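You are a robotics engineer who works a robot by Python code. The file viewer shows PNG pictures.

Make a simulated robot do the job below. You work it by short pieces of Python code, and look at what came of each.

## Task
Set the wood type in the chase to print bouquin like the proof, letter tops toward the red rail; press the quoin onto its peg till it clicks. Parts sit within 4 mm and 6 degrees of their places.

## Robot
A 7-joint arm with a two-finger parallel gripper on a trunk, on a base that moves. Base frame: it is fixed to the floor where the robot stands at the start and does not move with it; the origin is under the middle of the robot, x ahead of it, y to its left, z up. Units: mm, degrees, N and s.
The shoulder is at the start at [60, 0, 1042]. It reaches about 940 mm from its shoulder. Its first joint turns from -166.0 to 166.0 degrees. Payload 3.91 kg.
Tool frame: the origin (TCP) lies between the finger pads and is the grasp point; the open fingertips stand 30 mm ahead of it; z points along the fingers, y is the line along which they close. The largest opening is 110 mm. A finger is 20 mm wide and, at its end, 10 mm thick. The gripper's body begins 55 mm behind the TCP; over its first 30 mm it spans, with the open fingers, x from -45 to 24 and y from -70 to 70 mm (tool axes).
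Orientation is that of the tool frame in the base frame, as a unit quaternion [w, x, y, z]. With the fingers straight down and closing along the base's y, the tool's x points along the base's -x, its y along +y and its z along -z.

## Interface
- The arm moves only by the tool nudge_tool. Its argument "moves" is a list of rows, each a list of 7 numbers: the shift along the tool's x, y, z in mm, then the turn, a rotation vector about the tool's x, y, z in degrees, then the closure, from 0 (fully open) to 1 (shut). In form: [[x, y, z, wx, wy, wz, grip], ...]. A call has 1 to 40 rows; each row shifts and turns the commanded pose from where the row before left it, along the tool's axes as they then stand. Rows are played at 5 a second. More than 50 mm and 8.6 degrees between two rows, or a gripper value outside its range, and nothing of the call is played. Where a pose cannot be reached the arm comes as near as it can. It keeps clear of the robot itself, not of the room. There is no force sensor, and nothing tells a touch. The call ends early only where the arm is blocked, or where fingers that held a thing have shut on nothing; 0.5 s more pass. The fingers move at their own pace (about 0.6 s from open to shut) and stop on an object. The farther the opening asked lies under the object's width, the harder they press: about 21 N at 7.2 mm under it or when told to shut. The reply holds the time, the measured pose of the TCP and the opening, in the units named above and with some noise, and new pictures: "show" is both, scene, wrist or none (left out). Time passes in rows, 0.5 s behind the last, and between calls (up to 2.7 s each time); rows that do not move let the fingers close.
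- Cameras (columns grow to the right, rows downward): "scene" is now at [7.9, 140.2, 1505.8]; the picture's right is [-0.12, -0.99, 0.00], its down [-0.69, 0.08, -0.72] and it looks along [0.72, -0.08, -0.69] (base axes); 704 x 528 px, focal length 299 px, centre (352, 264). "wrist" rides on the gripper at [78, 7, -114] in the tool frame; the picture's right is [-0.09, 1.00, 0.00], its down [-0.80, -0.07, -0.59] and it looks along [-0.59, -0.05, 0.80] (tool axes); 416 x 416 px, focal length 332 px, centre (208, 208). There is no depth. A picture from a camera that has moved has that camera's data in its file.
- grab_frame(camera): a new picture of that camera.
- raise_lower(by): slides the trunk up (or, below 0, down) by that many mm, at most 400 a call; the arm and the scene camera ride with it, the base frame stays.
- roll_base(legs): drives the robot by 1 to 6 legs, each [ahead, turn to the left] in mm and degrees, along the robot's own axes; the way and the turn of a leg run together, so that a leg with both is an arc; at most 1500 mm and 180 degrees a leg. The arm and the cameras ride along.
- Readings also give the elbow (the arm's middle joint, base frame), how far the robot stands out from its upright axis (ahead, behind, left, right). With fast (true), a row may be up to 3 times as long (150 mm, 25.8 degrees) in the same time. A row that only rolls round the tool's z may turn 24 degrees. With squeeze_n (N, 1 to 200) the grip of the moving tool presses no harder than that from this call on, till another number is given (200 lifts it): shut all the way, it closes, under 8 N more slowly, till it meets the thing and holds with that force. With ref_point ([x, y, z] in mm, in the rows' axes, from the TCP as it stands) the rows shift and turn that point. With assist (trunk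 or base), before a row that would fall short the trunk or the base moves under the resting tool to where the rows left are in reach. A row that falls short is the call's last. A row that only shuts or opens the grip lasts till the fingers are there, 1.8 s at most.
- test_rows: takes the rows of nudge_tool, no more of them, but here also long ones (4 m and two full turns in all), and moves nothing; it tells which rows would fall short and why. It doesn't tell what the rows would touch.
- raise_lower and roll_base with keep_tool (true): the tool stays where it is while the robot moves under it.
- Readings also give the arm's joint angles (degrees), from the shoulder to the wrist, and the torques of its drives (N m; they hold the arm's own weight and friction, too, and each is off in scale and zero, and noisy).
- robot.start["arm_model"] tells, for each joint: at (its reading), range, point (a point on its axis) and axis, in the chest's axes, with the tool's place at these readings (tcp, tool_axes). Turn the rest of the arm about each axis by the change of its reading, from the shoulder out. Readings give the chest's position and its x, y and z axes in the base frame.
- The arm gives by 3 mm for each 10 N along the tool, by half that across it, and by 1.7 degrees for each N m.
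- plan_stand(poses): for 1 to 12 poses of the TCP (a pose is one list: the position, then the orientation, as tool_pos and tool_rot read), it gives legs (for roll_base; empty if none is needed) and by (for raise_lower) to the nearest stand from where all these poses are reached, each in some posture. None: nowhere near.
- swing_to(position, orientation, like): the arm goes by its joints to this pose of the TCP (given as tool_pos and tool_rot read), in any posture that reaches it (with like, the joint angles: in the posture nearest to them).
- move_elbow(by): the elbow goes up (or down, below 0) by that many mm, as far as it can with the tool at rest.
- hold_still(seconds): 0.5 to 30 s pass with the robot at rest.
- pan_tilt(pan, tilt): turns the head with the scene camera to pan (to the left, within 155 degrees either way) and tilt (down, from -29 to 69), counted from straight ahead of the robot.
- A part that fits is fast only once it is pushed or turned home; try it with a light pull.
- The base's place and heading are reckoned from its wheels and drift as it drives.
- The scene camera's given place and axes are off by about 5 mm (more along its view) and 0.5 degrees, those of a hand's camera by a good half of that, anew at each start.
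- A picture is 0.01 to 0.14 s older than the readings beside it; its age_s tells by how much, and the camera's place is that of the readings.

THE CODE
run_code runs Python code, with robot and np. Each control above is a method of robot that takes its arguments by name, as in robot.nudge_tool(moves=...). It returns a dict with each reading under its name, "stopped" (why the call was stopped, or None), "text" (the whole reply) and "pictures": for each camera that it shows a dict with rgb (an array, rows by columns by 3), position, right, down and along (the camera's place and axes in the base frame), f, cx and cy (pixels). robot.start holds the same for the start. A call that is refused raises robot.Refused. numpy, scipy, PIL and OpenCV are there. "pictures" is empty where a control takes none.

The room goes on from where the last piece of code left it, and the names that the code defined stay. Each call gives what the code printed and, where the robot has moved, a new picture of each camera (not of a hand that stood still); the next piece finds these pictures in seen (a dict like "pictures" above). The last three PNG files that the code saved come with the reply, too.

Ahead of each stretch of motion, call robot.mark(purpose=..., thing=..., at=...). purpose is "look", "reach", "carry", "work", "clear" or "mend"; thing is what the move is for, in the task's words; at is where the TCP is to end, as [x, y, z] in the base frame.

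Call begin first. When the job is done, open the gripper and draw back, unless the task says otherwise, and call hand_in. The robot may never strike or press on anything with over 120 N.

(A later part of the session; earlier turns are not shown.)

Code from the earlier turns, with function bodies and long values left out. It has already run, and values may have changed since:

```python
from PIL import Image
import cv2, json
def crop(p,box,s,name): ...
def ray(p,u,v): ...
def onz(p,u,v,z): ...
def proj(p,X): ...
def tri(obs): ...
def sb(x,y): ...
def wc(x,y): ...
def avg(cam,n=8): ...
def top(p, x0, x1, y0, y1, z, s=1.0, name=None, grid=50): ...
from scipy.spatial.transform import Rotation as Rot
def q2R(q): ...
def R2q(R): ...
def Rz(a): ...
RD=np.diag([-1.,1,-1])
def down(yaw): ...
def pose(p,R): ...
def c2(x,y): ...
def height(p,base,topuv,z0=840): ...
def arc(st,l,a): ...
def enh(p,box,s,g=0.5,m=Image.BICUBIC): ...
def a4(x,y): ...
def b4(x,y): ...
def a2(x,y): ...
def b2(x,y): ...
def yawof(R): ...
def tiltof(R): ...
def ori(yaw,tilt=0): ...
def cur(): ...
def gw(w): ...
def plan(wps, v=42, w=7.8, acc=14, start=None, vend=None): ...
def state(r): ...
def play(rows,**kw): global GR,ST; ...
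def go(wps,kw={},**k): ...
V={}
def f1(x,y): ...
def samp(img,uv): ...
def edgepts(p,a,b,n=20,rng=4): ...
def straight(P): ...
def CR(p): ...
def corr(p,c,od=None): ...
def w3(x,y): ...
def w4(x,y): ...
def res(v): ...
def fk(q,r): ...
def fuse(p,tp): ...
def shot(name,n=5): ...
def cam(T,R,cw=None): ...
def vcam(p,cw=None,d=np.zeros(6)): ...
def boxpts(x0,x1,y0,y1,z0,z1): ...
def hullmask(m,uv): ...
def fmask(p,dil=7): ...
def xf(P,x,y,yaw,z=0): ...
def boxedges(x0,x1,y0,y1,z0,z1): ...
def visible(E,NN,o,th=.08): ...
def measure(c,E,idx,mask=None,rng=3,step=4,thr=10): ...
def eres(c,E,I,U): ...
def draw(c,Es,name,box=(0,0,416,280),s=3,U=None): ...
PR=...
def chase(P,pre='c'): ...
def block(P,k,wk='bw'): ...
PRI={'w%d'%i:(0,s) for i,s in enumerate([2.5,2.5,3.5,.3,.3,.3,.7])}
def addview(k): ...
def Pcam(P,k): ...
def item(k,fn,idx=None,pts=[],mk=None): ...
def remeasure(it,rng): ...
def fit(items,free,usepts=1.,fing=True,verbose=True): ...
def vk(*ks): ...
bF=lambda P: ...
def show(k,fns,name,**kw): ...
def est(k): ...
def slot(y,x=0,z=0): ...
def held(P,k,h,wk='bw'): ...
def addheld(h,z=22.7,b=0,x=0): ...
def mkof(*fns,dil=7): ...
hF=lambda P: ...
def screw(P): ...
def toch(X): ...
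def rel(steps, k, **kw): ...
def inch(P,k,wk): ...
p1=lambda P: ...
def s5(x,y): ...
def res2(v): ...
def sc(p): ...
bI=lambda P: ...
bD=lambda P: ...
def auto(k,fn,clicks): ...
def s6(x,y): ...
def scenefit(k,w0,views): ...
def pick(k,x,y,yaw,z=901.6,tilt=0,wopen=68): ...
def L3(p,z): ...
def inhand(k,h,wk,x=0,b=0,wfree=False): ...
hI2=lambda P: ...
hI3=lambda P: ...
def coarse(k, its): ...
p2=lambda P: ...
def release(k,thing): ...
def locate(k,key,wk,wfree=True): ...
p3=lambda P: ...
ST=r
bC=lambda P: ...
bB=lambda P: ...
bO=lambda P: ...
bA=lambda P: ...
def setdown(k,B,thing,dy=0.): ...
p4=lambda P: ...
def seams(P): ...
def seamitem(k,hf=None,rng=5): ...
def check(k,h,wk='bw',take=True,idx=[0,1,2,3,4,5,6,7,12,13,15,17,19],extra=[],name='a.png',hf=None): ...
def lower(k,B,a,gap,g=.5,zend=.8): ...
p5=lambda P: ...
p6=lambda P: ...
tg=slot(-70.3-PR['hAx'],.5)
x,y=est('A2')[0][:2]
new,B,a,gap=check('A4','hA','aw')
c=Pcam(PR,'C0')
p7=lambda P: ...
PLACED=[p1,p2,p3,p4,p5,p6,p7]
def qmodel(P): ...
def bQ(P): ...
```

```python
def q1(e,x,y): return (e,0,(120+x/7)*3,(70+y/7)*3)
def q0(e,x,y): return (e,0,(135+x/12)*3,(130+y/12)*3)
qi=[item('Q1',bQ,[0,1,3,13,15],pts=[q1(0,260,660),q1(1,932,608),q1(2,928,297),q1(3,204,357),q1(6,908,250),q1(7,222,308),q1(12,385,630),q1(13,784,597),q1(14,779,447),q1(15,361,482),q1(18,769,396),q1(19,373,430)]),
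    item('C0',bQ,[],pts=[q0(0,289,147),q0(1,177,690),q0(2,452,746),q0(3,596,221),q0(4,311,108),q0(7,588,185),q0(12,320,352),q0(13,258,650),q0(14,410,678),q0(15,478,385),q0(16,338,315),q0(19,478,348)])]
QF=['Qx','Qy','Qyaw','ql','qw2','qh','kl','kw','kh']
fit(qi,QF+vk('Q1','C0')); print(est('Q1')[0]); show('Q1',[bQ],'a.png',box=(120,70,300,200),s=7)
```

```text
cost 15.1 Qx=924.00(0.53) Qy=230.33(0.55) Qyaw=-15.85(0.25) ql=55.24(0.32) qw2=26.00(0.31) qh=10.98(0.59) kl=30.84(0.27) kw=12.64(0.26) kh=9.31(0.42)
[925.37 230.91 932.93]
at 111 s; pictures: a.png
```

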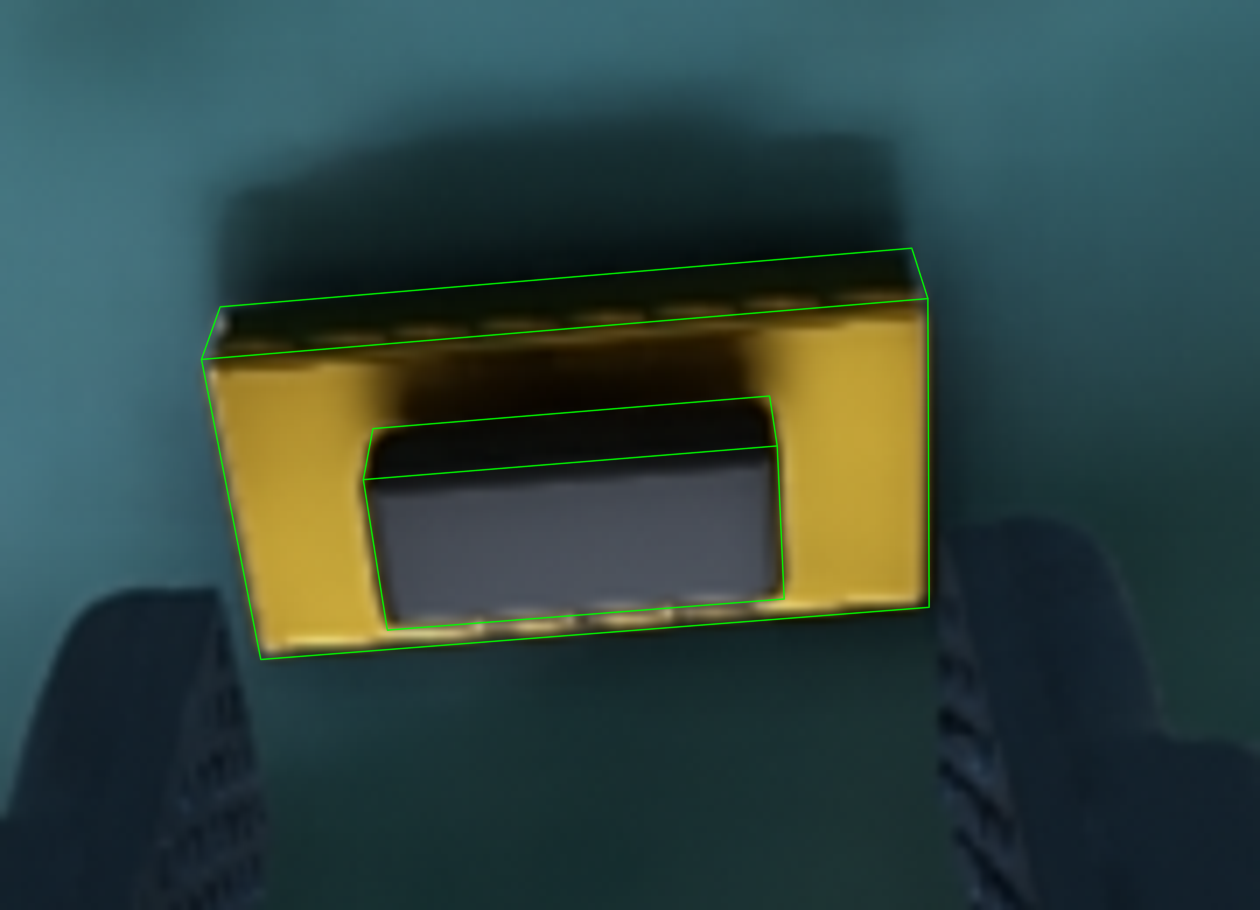

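```python
pick('Q1',PR['Qx'],PR['Qy'],PR['Qyaw']-90,z=902.4,wopen=42)
shot('Q2'); addview('Q2')
def heldq(P,k):
    E,N=qmodel(P); E=xf(E,0,0,90,-P['qh']); N=xf(N,0,0,90); h='hQ'
    Rh=Rot.from_rotvec(np.radians([P[h+'a'],P[h+'b'],P[h+'c']])).as_matrix()@RD; d=np.array([P[a] for a in vk(k)]); R=Rot.from_rotvec(np.radians(d[3:])).as_matrix()@V[k]['R']
    return (E@Rh.T+[P[h+'x'],P[h+'y'],P[h+'z']])@R.T+V[k]['T']+d[:3],N@Rh.T@R.T
HQ=addheld('hQ',V['Q2']['T'][2]-PR['zt']-PR['qh']); PRI['hQz']=(PR['hQz'],.8); PRI['hQb']=(0,.3)
print(PR['hQz'])
show('Q2',[lambda P:heldq(P,'Q2')],'a.png',box=(120,90,300,220),s=7); Image.fromarray(enh(V['Q2'],(120,90,300,220),7,.5)).save('b.png')
```

```text
t 112.6 pos [924.6, 230.7, 901.7] yaw -105.69 tilt -0.02 side -0.16 w 31.3 stopped None 
  q [-9.3, 52.2, -12.5, 90.9, 16.0, 38.7, 97.9] tau [-1.09, -30.43, -0.86, -6.16, 0.06, -0.16, -0.03] 
  chest [301.5, 186.3, 1153.1] elbow [680.9, 251.3, 1357.1] base [304.3, 187.5, 3.4]
32.62724117037975
at 113 s; pictures: scene, wrist, a.png, b.png
```

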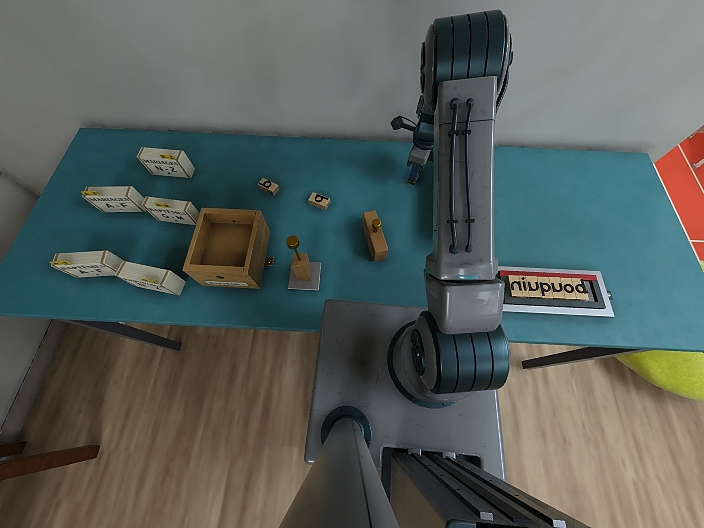

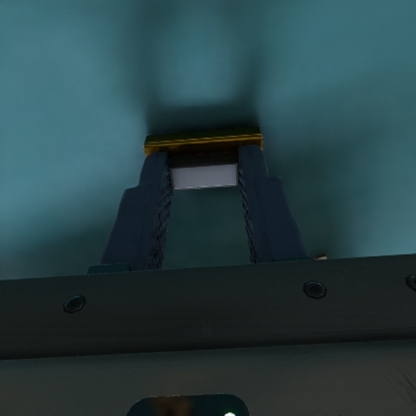

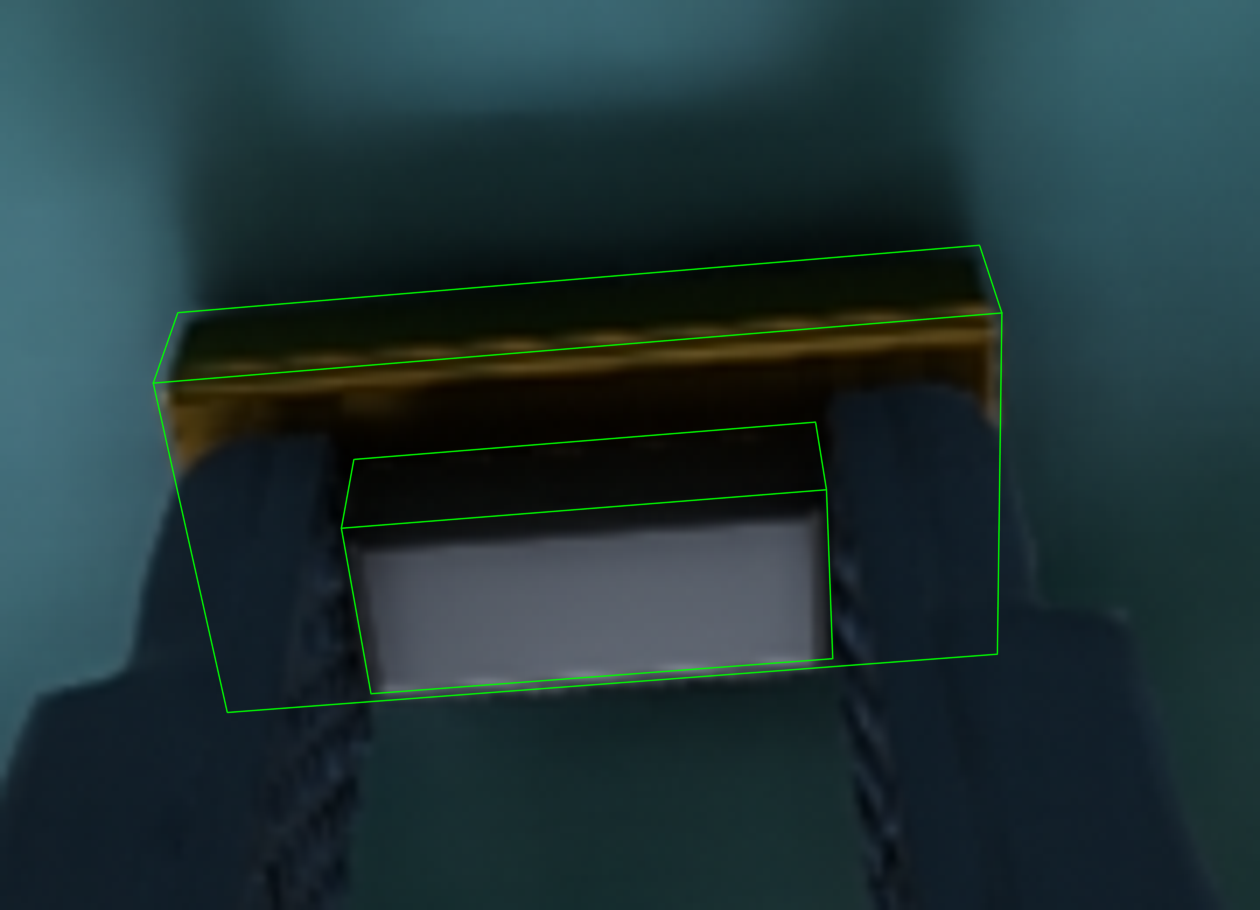

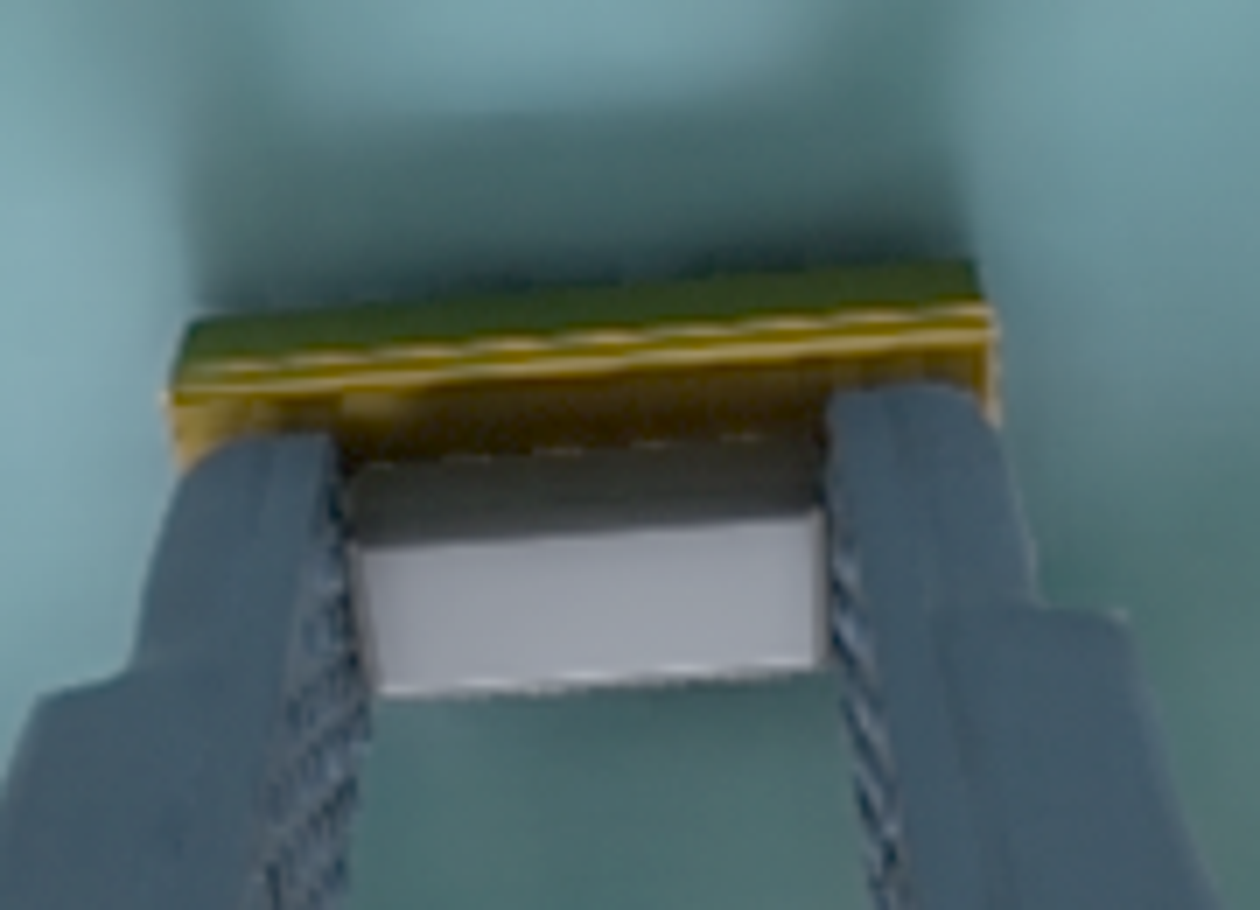

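```python
PR['hQx']=-.7; PR['qw2']=25.6; PR['ql']=54.6
tg=slot(-95.8-PR['hQx']); x,y=est('Q2')[0][:2]
robot.mark(purpose='carry',thing='quoin',at=L3(tg,926))
go([(x,y,950,-105,0,1),(x-12,y-14,1035,-104,0,1),(810,80,1078,-97,0,1),(tg[0]+30,tg[1]+45,1025,-86,0,1),(tg[0],tg[1],975,PR['cyaw']-90,0,1),(tg[0],tg[1],948,PR['cyaw']-90,0,1)],start=est('Q2'),vend=7)
def checkq(k,**kw): return check(k,'hQ',hf=lambda P:heldq(P,k),**kw)
new,B,a,gap=checkq('Q3')
```

```text
t 117.5 pos [609.9, -229.7, 948.0] yaw -84.41 tilt -0.01 side 0.16 w 31.3 stopped None 
  q [50.2, 39.6, -16.0, 109.1, 18.6, 33.7, 9.5] tau [-0.58, -26.17, -0.84, -6.12, 0.05, 0.13, -0.01] 
  chest [301.4, 186.1, 1153.1] elbow [539.5, -15.8, 1423.6] base [304.3, 187.5, 3.4]
cost 5.9 
bottom centre [  0.5  -95.66  28.05] gap 1.16 z [28.12 28.08 27.99 28.03] yaw 89.90 tcp [  0.54 -94.81  71.66] view d [-0.18, 1.09, -0.64, -0.08, 0.03, 0.0]
at 117 s; pictures: scene, wrist, a.png
```

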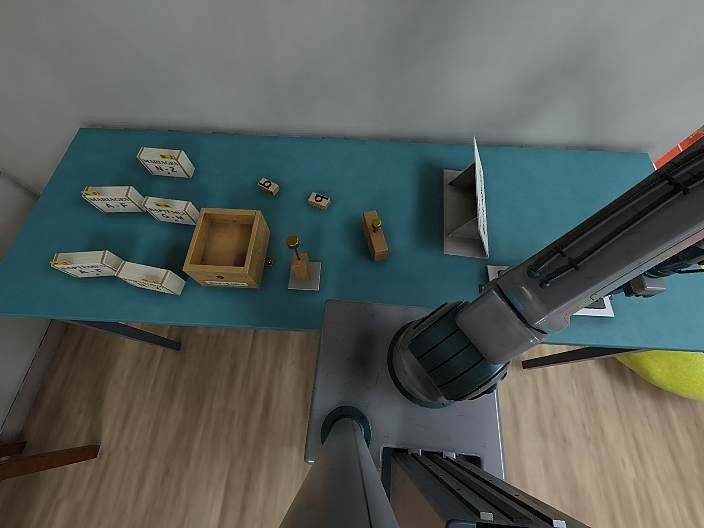

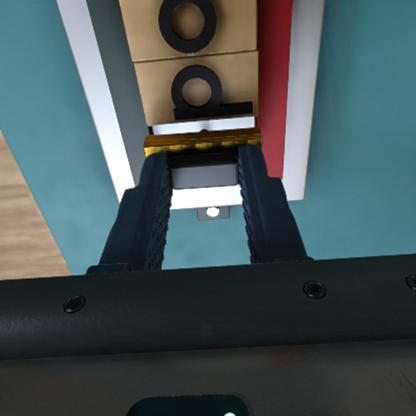

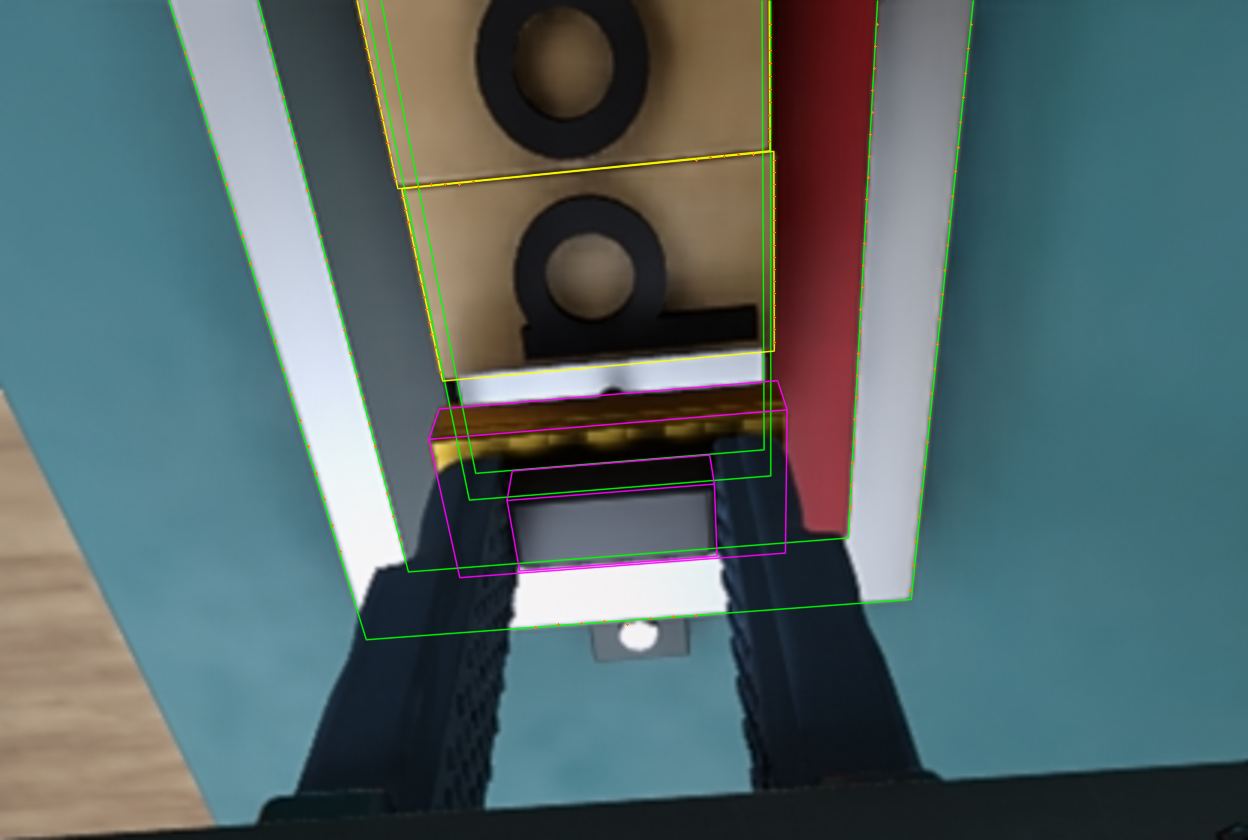

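```python
rel([(-.6,-.15,-5,0,1),(0,0,-6.5,0,1),(0,0,-4,0,1)],'Q3')
new,B,a,gap=checkq('Q4')
```

```text
t 118.4 pos [608.2, -227.6, 933.6] yaw -84.41 tilt -0.01 side 0.16 w 31.3 stopped None 
  q [50.9, 41.3, -15.2, 109.2, 19.2, 31.8, 8.8] tau [-0.29, -25.97, -0.69, -6.05, 0.09, 0.08, -0.07] 
  chest [301.4, 186.1, 1153.1] elbow [542.5, -22.2, 1415.6] base [304.3, 187.5, 3.4]
cost 9.6 
bottom centre [ -0.29 -94.76  12.47] gap 0.26 z [12.5  12.54 12.44 12.41] yaw 89.97 tcp [ -0.32 -93.9   56.08] view d [0.83, 0.24, -1.17, -0.16, 0.0, 0.01]
at 118 s; pictures: scene, wrist, a.png
```

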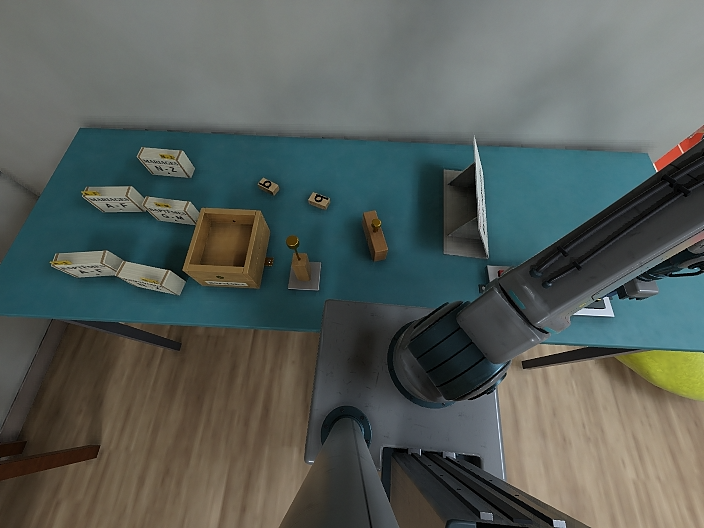

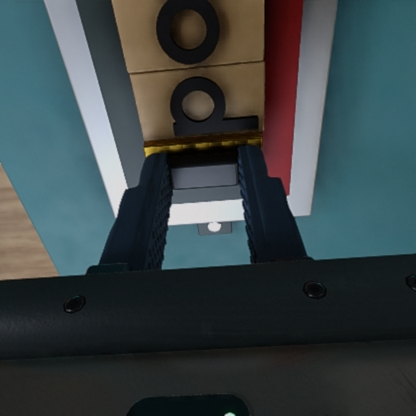

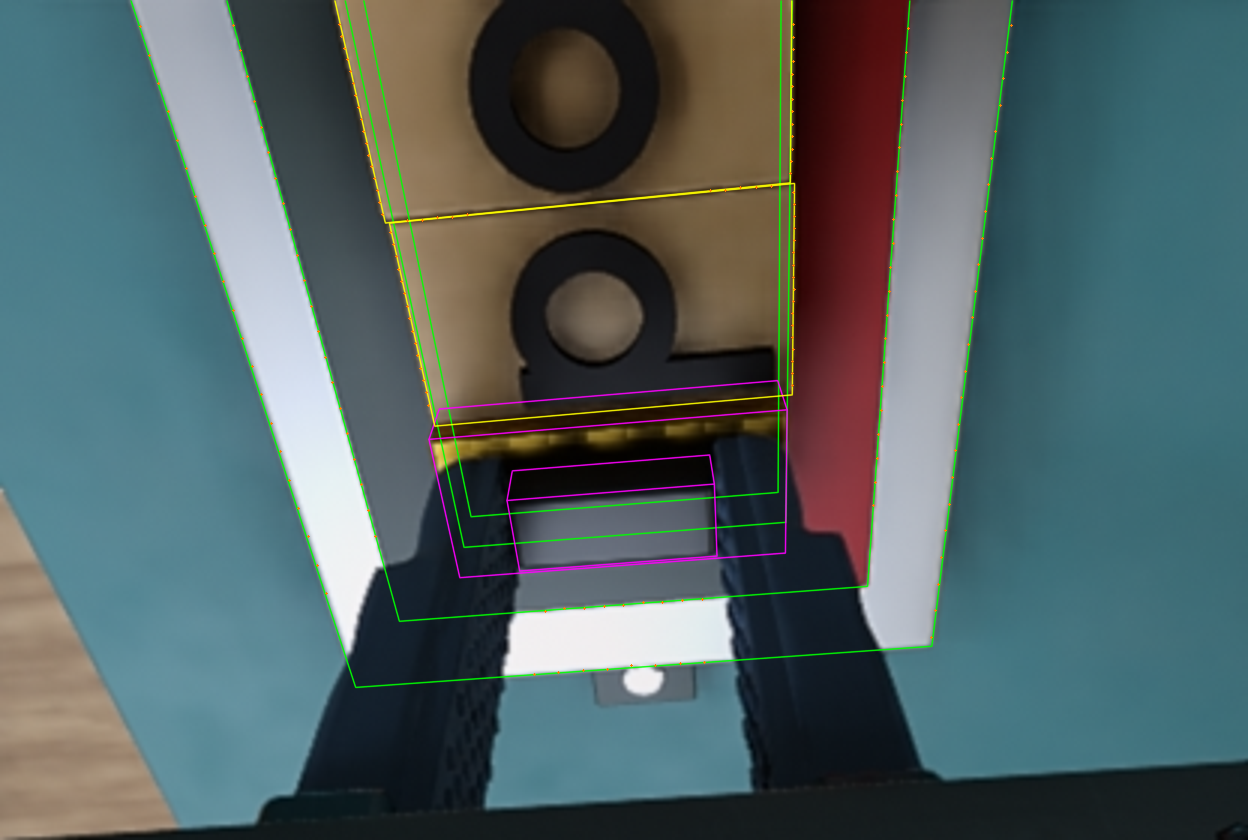

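```python
tau0=np.array(ST['joint torques'])
def force(r,t0):
    q=np.array(r['joint angles']); J=np.stack([(fk(q+.1*np.eye(7)[i],r)[0]-fk(q,r)[0])/np.radians(.1)/1000 for i in range(7)],1)
    return np.linalg.lstsq(J.T,np.array(r['joint torques'])-t0,rcond=None)[0]
robot.mark(purpose='work',thing='quoin',at=L3(slot(-95),919))
rel([(.25,-.8,-1,0,1),(0,-.1,-4.5,0,1),(0,0,-4,0,1),(0,0,-3,0,1),(0,0,-2,0,1)],'Q4')
print('force',force(ST,tau0))
new,B,a,gap=checkq('Q5')
```

```text
t 119.7 pos [609.0, -230.1, 920.3] yaw -84.41 tilt -0.08 side 0.08 w 31.3 stopped None 
  q [51.4, 43.0, -14.7, 108.6, 19.7, 30.7, 8.5] tau [-1.31, -24.09, -0.28, -4.69, 0.05, 0.22, -0.01] 
  chest [301.3, 186.1, 1153.2] elbow [545.1, -29.7, 1407.0] base [304.3, 187.5, 3.4]
force [ 0.28  1.69 -3.36]
cost 7.3 
bottom centre [  0.08 -97.25   0.07] gap 2.75 z [ 0.14  0.13 -0.    0.01] yaw -89.99 tcp [  0.09 -96.33  43.67] view d [0.57, -0.25, -0.18, -0.15, 0.02, 0.01]
at 120 s; pictures: scene, wrist, a.png
```

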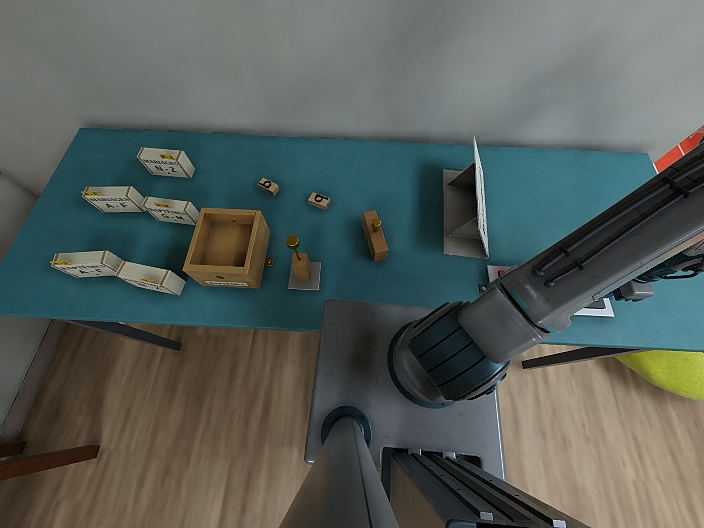

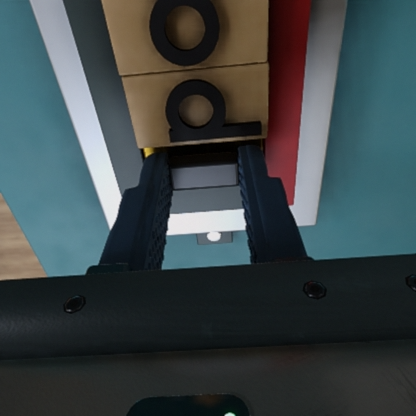

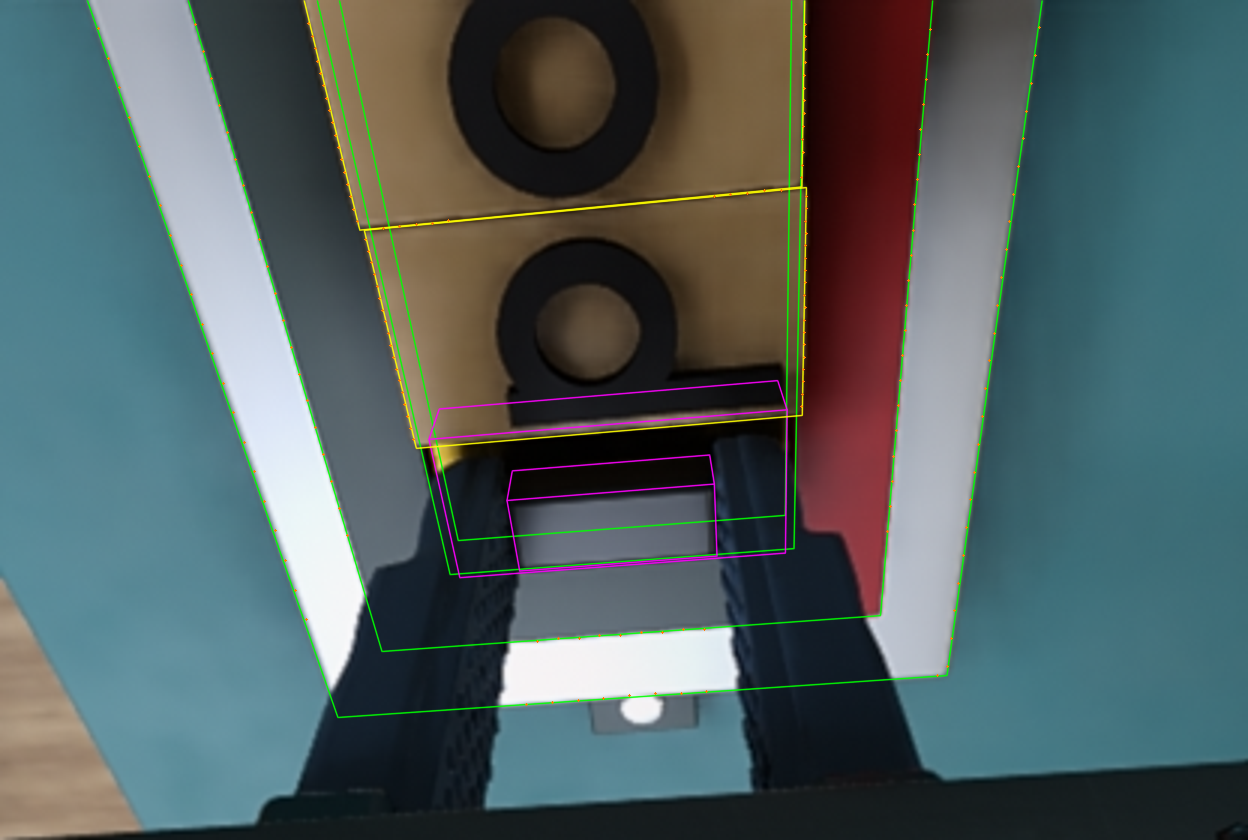

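```python
rel([(0,1.1,0,0,1),(0,0,-3,0,1),(0,0,-3,0,1),(0,0,-3,0,1),(0,0,-1,0,1)],'Q5')
print('force',force(ST,tau0))
new,B,a,gap=checkq('Q6')
```

```text
t 120.8 pos [608.9, -230.0, 920.3] yaw -84.41 tilt -0.42 side 0.22 w 31.3 stopped None 
  q [51.5, 43.2, -14.6, 108.5, 19.8, 30.5, 8.4] tau [-0.47, -8.37, 1.31, -0.38, 0.19, -0.45, -0.08] 
  chest [300.8, 188.0, 1154.1] elbow [546.5, -30.4, 1406.6] base [304.3, 187.5, 3.4]
force [  1.9   -3.63 -38.52]
cost 7.0 
bottom centre [  0.07 -97.31  -0.05] gap 2.81 z [ 0.03  0.1  -0.12 -0.2 ] yaw 89.96 tcp [  0.01 -96.23  43.55] view d [0.22, 0.44, 0.42, -0.1, 0.02, 0.04]
at 121 s; pictures: scene, wrist, a.png
```

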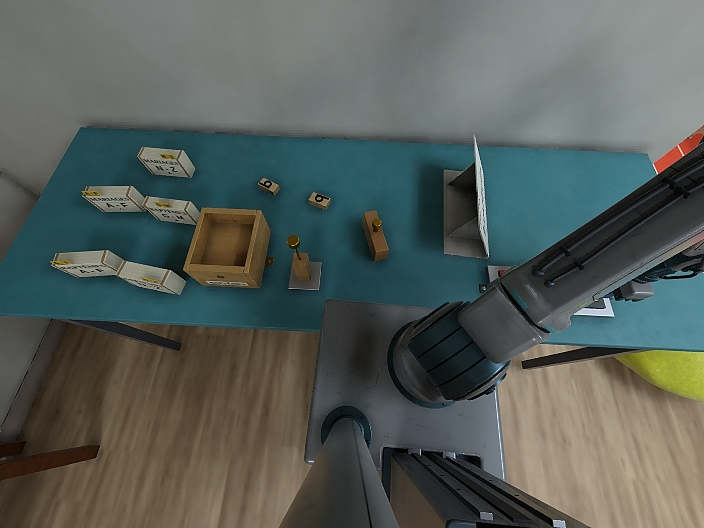

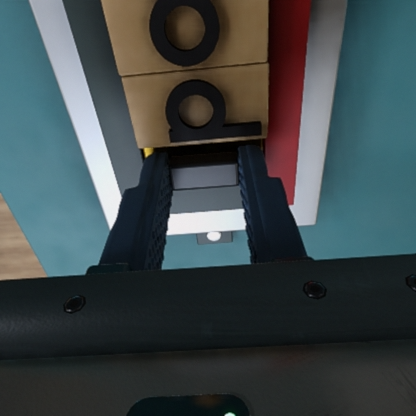

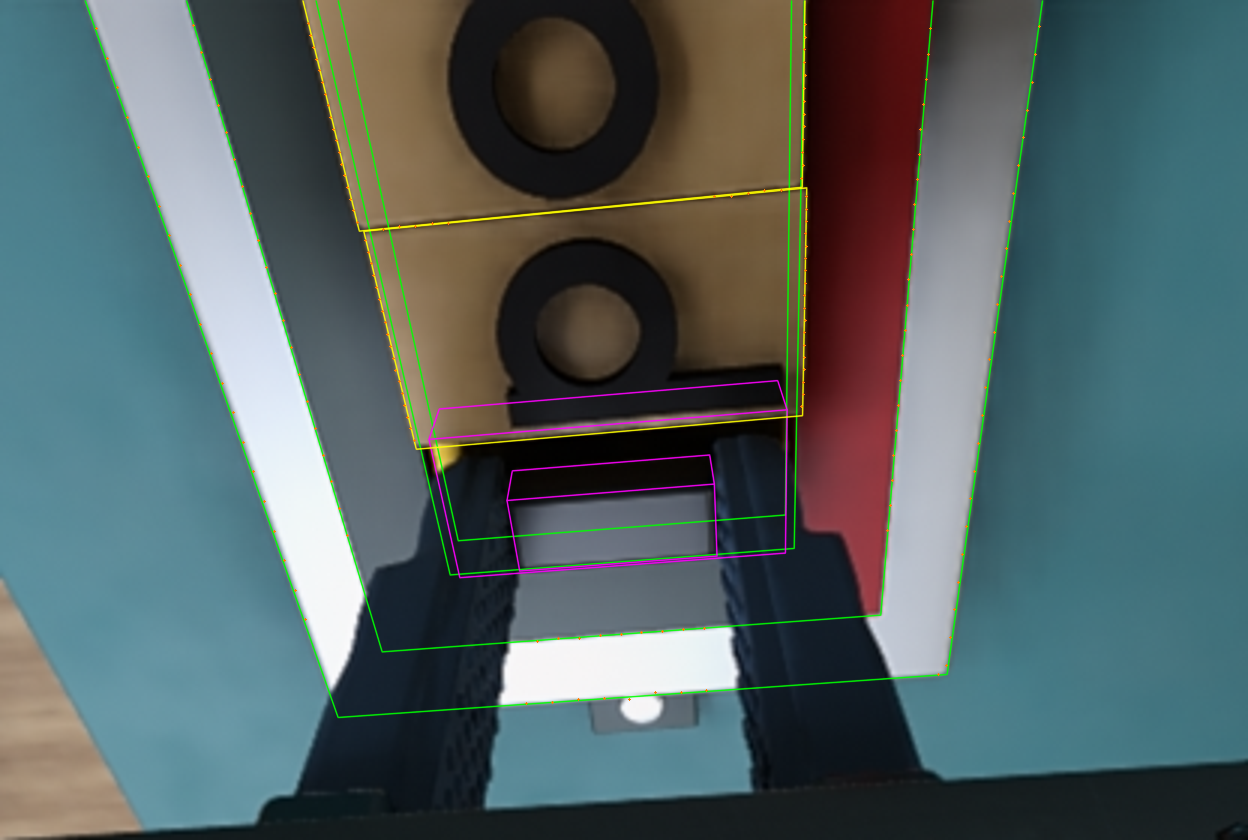

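```python
rel([(0,-.3,5,0,1),(0,-.2,4.5,0,1),(0,0,2.5,0,1),(0,0,1.7,0,1)],'Q6')
print('force',force(ST,tau0))
new,B,a,gap=checkq('Q7')
Image.fromarray(np.vstack([enh(V[k],(125,125,290,205),5,.55) for k in ('Q5','Q6','Q7')])).save('b.png')
```

```text
t 121.7 pos [608.9, -230.0, 920.3] yaw -84.57 tilt -0.33 side 0.15 w 31.3 stopped None 
  q [51.4, 42.8, -14.7, 108.9, 19.7, 30.4, 8.4] tau [-1.43, -29.82, -0.74, -4.88, -0.02, 0.81, -0.02] 
  chest [301.9, 186.7, 1154.4] elbow [546.2, -29.4, 1408.5] base [304.3, 187.5, 3.4]
force [-1.94  6.25 10.83]
cost 7.3 
bottom centre [  0.06 -97.3   -0.05] gap 2.80 z [ 0.03  0.07 -0.14 -0.17] yaw 89.96 tcp [  0.04 -96.25  43.55] view d [0.25, 0.46, 0.41, -0.12, 0.02, 0.04]
at 122 s; pictures: scene, wrist, a.png, b.png
```

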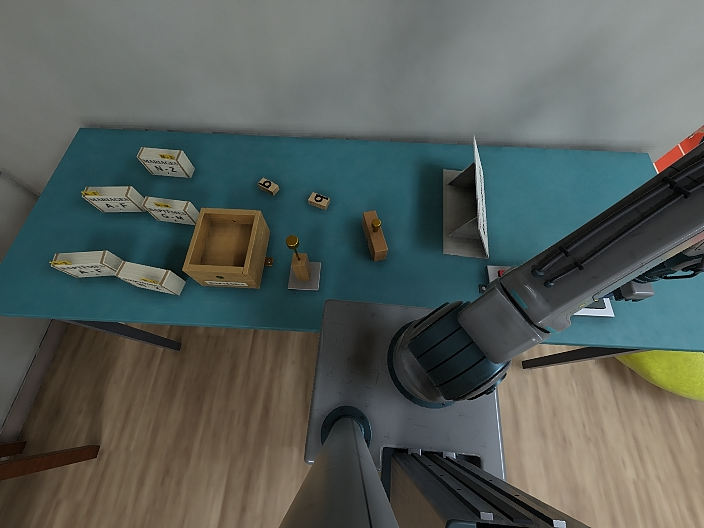

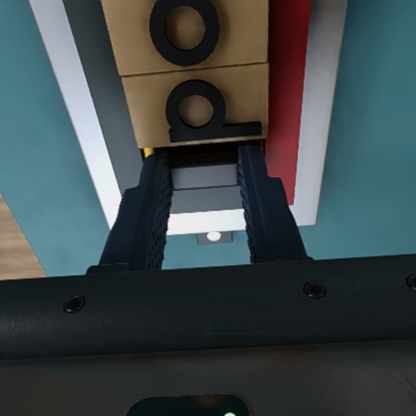

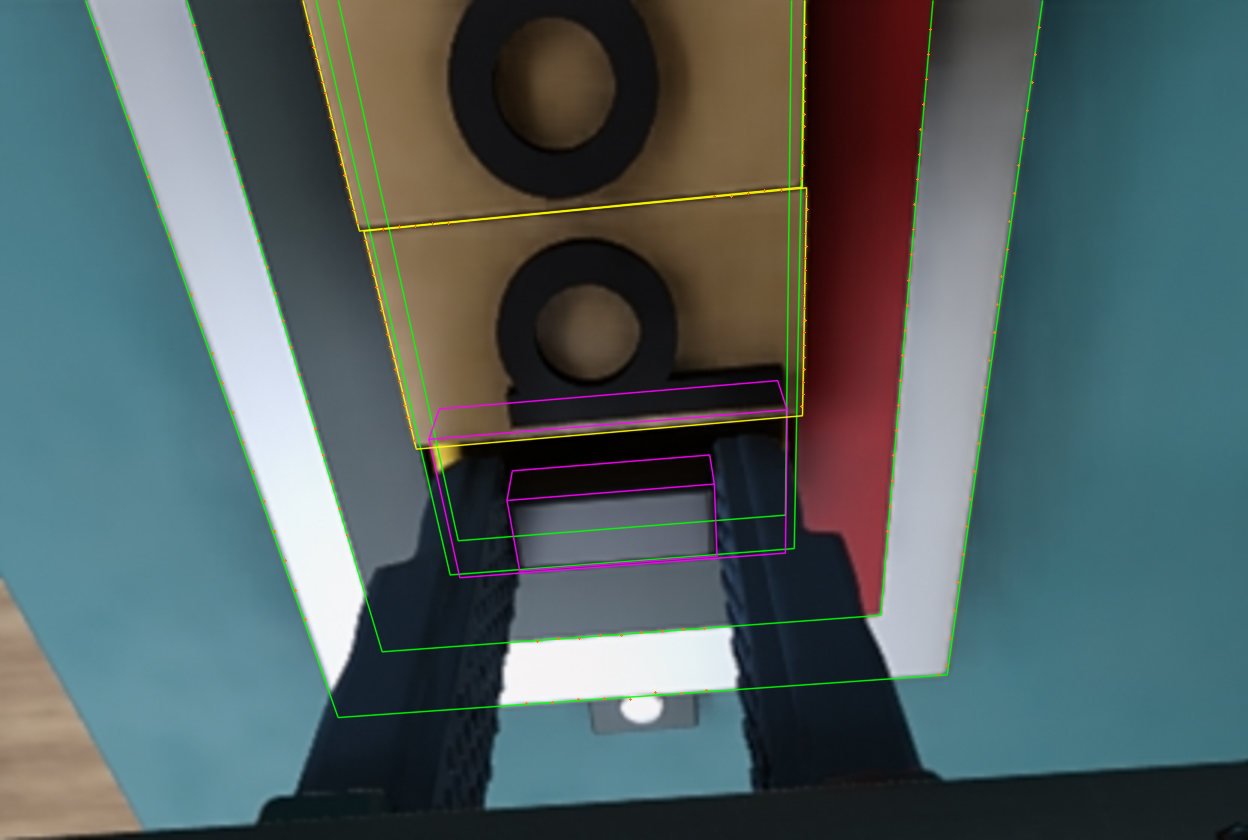

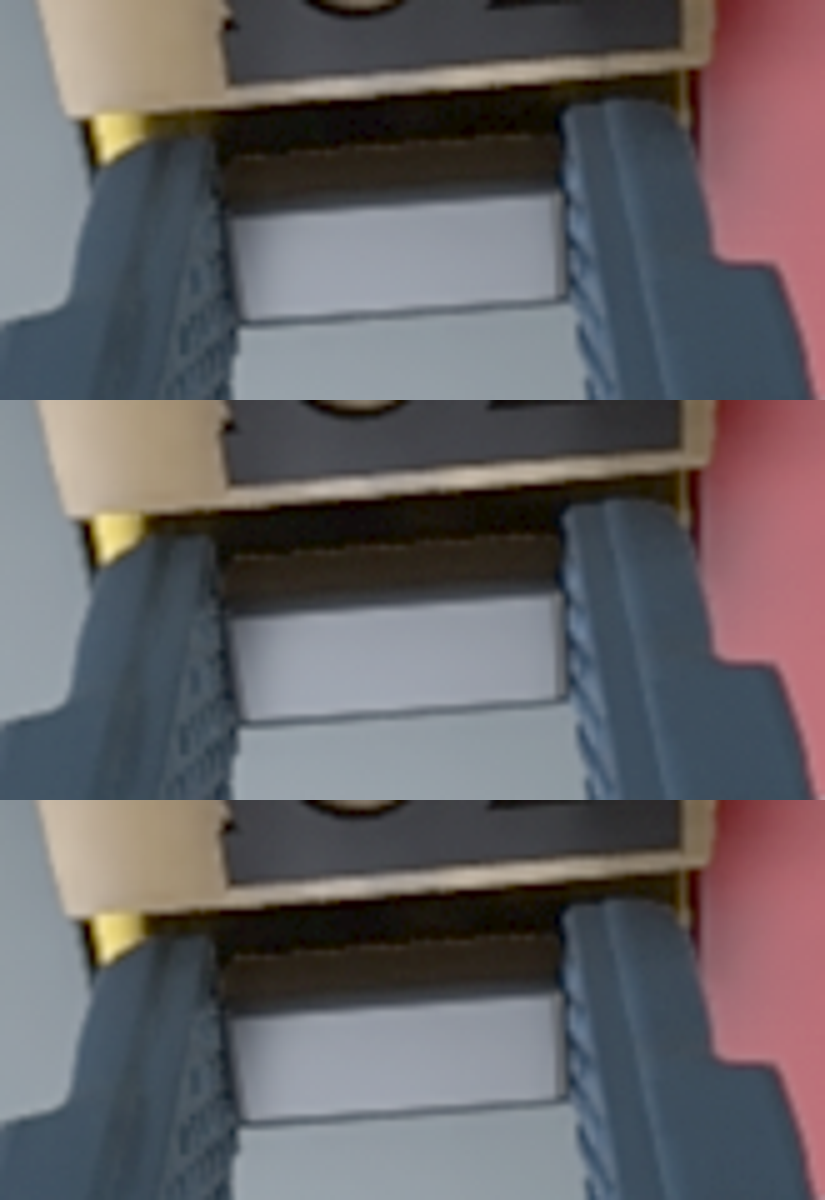

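```python
robot.mark(purpose='clear',thing='quoin',at=[592,-65,1100])
rel([(0,-.8,-2.3,0,1),(0,0,0,0,gw(46))],'Q7')
go([(608,-228,965,-84.5,0,gw(55)),(601,-160,1045,-84.5,0,gw(90)),(592,-65,1100,-84.5,0,0)],vend=10)
shot('Z',8); addview('Z'); k='Z'
PR.update(pQx=0.,pQy=-97.,pQa=0.)
def pQ(P):
    E,N=qmodel(P); E=xf(E,P['pQx'],P['pQy'],P['pQa']); N=xf(N,0,0,P['pQa']); return xf(E,P['cx'],P['cy'],P['cyaw'],P['zt']+P['ph']),xf(N,0,0,P['cyaw'])
it=item(k,chase,[0,1,2,3,4,5,6,7],mk=mkof(pQ,*PLACED)); coarse(k,[it])
for rng in (2,1.5): remeasure(it,rng); fit([it],vk(k))
c=Pcam(PR,k)
draw(c,[chase(PR)[0][:8],np.concatenate([f(PR)[0][:4] for f in PLACED]),pQ(PR)[0][[0,1,2,3,12,13,14,15]]],'a.png',box=(100,0,310,270),s=4.5)
# rectified view at the height of the letter faces, and its mirror image (the print)
s=4; X,Y=np.meshgrid(np.arange(60,-60,-1/s),np.arange(145,-145,-1/s),indexing='ij')
uv=(proj(c,xf(np.stack([X,Y,X*0+21],-1),PR['cx'],PR['cy'],PR['cyaw'],PR['zt']+PR['ph']))-.5).astype(np.float32)
im=cv2.remap(c['rgb'],uv[...,0],uv[...,1],cv2.INTER_CUBIC); Image.fromarray(np.vstack([im,im[:,::-1]])).save('b.png')
```

```text
t 122.4 pos [608.3, -228.9, 921.1] yaw -84.57 tilt -0.33 side 0.15 w 46.6 stopped None 
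  q [51.3, 42.8, -14.6, 109.0, 19.7, 30.4, 8.4] tau [-0.56, -26.1, -0.91, -5.56, 0.02, 0.1, -0.04] 
  chest [301.7, 187.1, 1154.8] elbow [546.6, -26.8, 1409.0] base [304.3, 187.5, 3.4]
t 124.6 pos [591.0, -66.7, 1099.0] yaw -84.49 tilt 0.08 side 0.08 w 110.0 stopped None 
  q [32.4, 5.6, -20.2, 130.5, 2.9, 44.4, 33.4] tau [-0.33, -11.78, 0.67, -7.56, 0.13, 0.13, -0.08] 
  chest [302.3, 186.6, 1154.2] elbow [419.0, 140.6, 1527.1] base [304.3, 187.5, 3.4]
cost 2.4 
cost 2.5
at 125 s; pictures: scene, wrist, a.png, b.png
```

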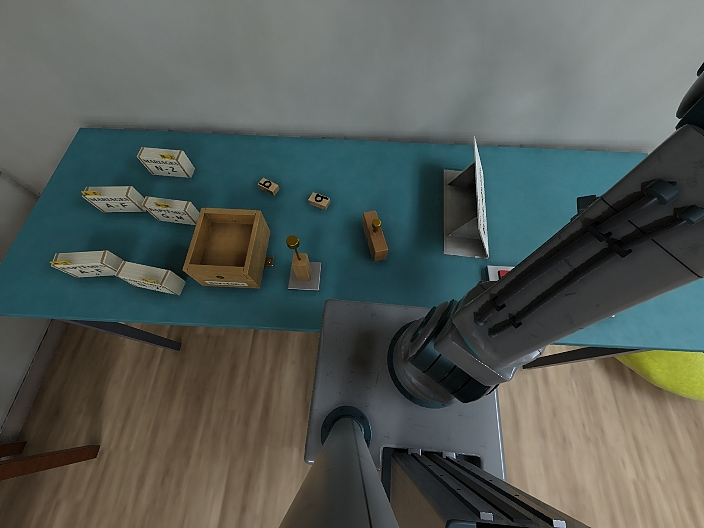

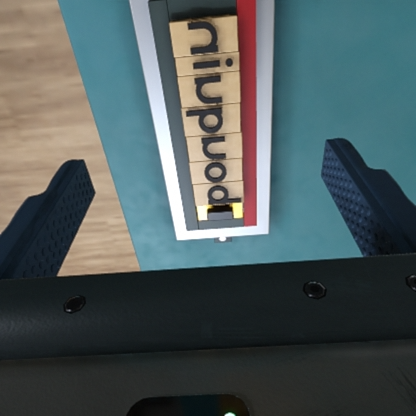

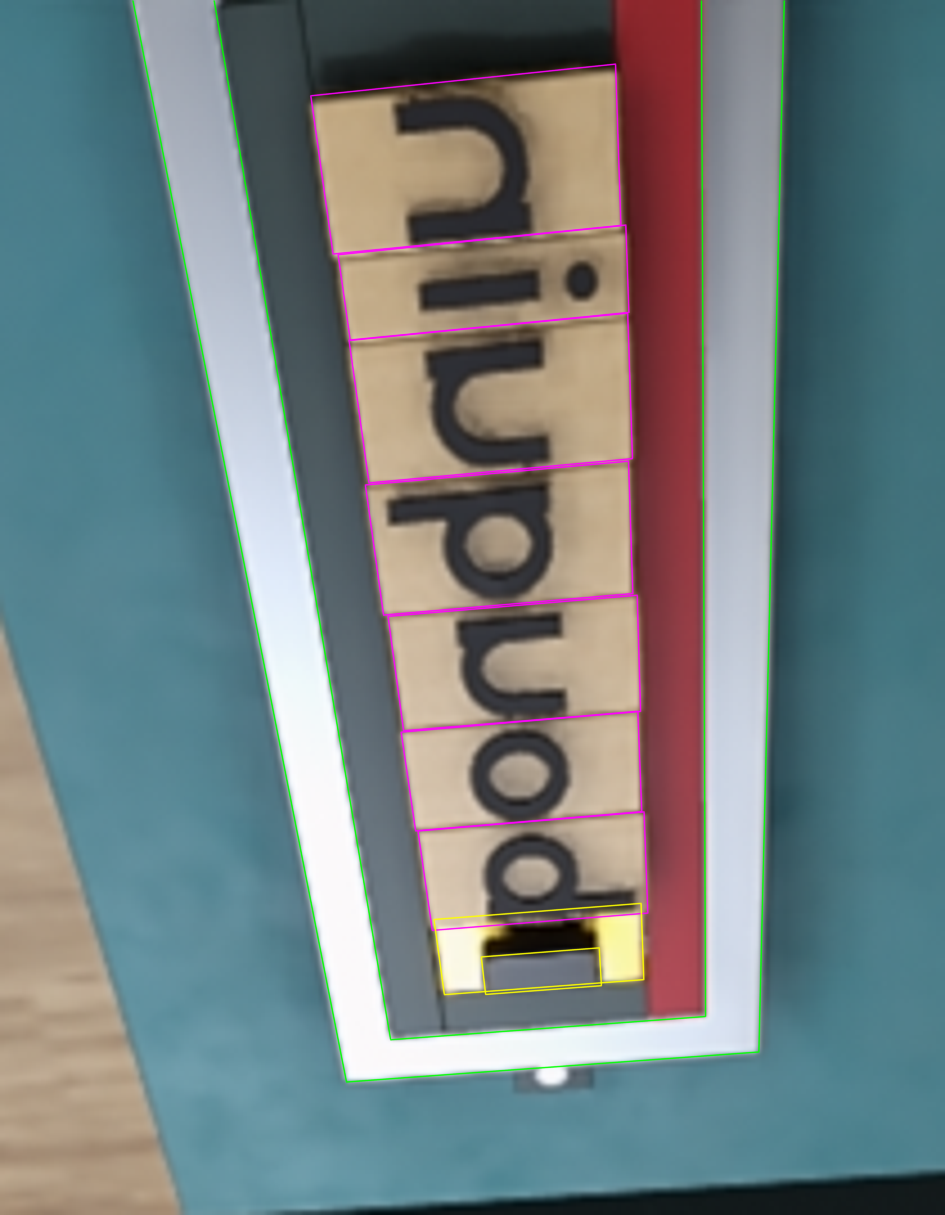

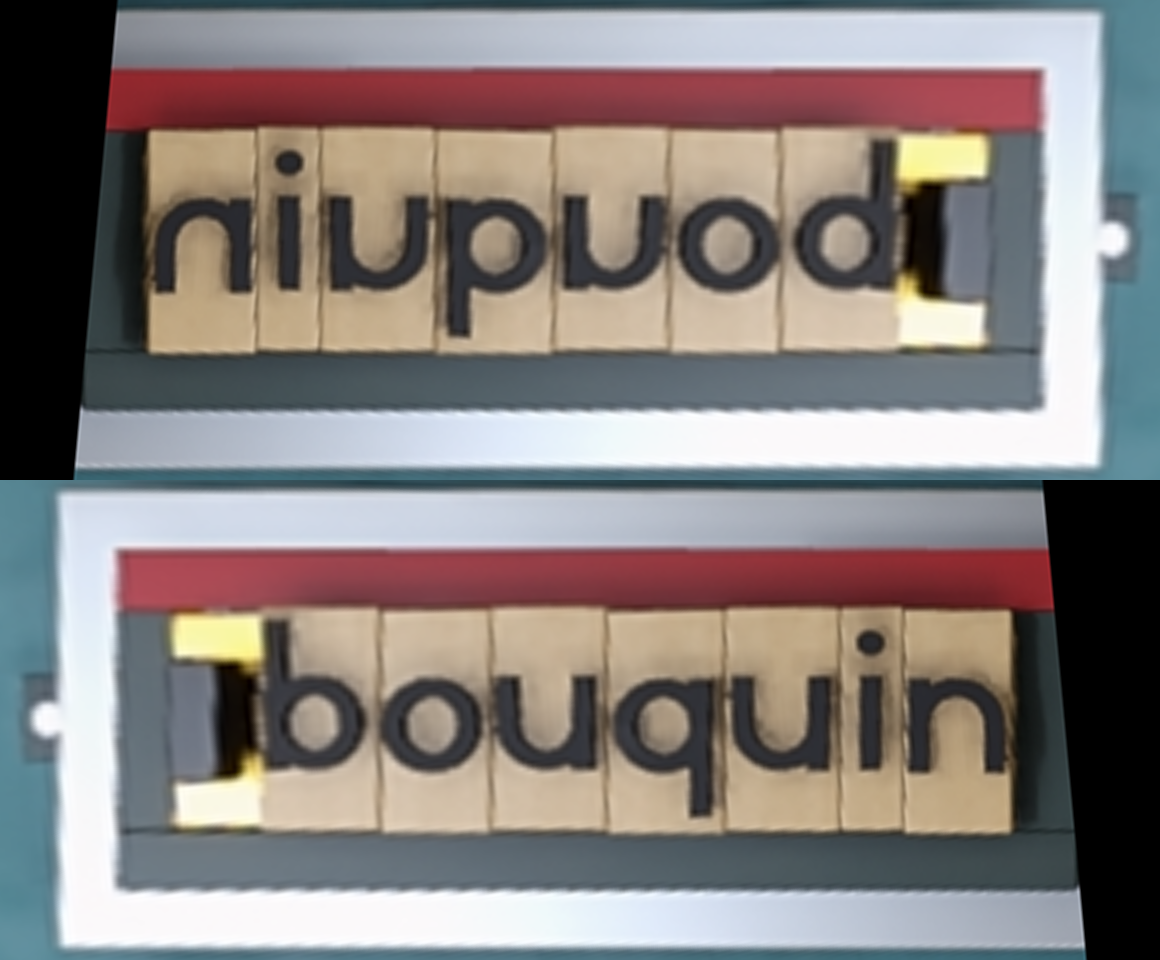

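Request:
hand_in()

```text
Handed in.
```

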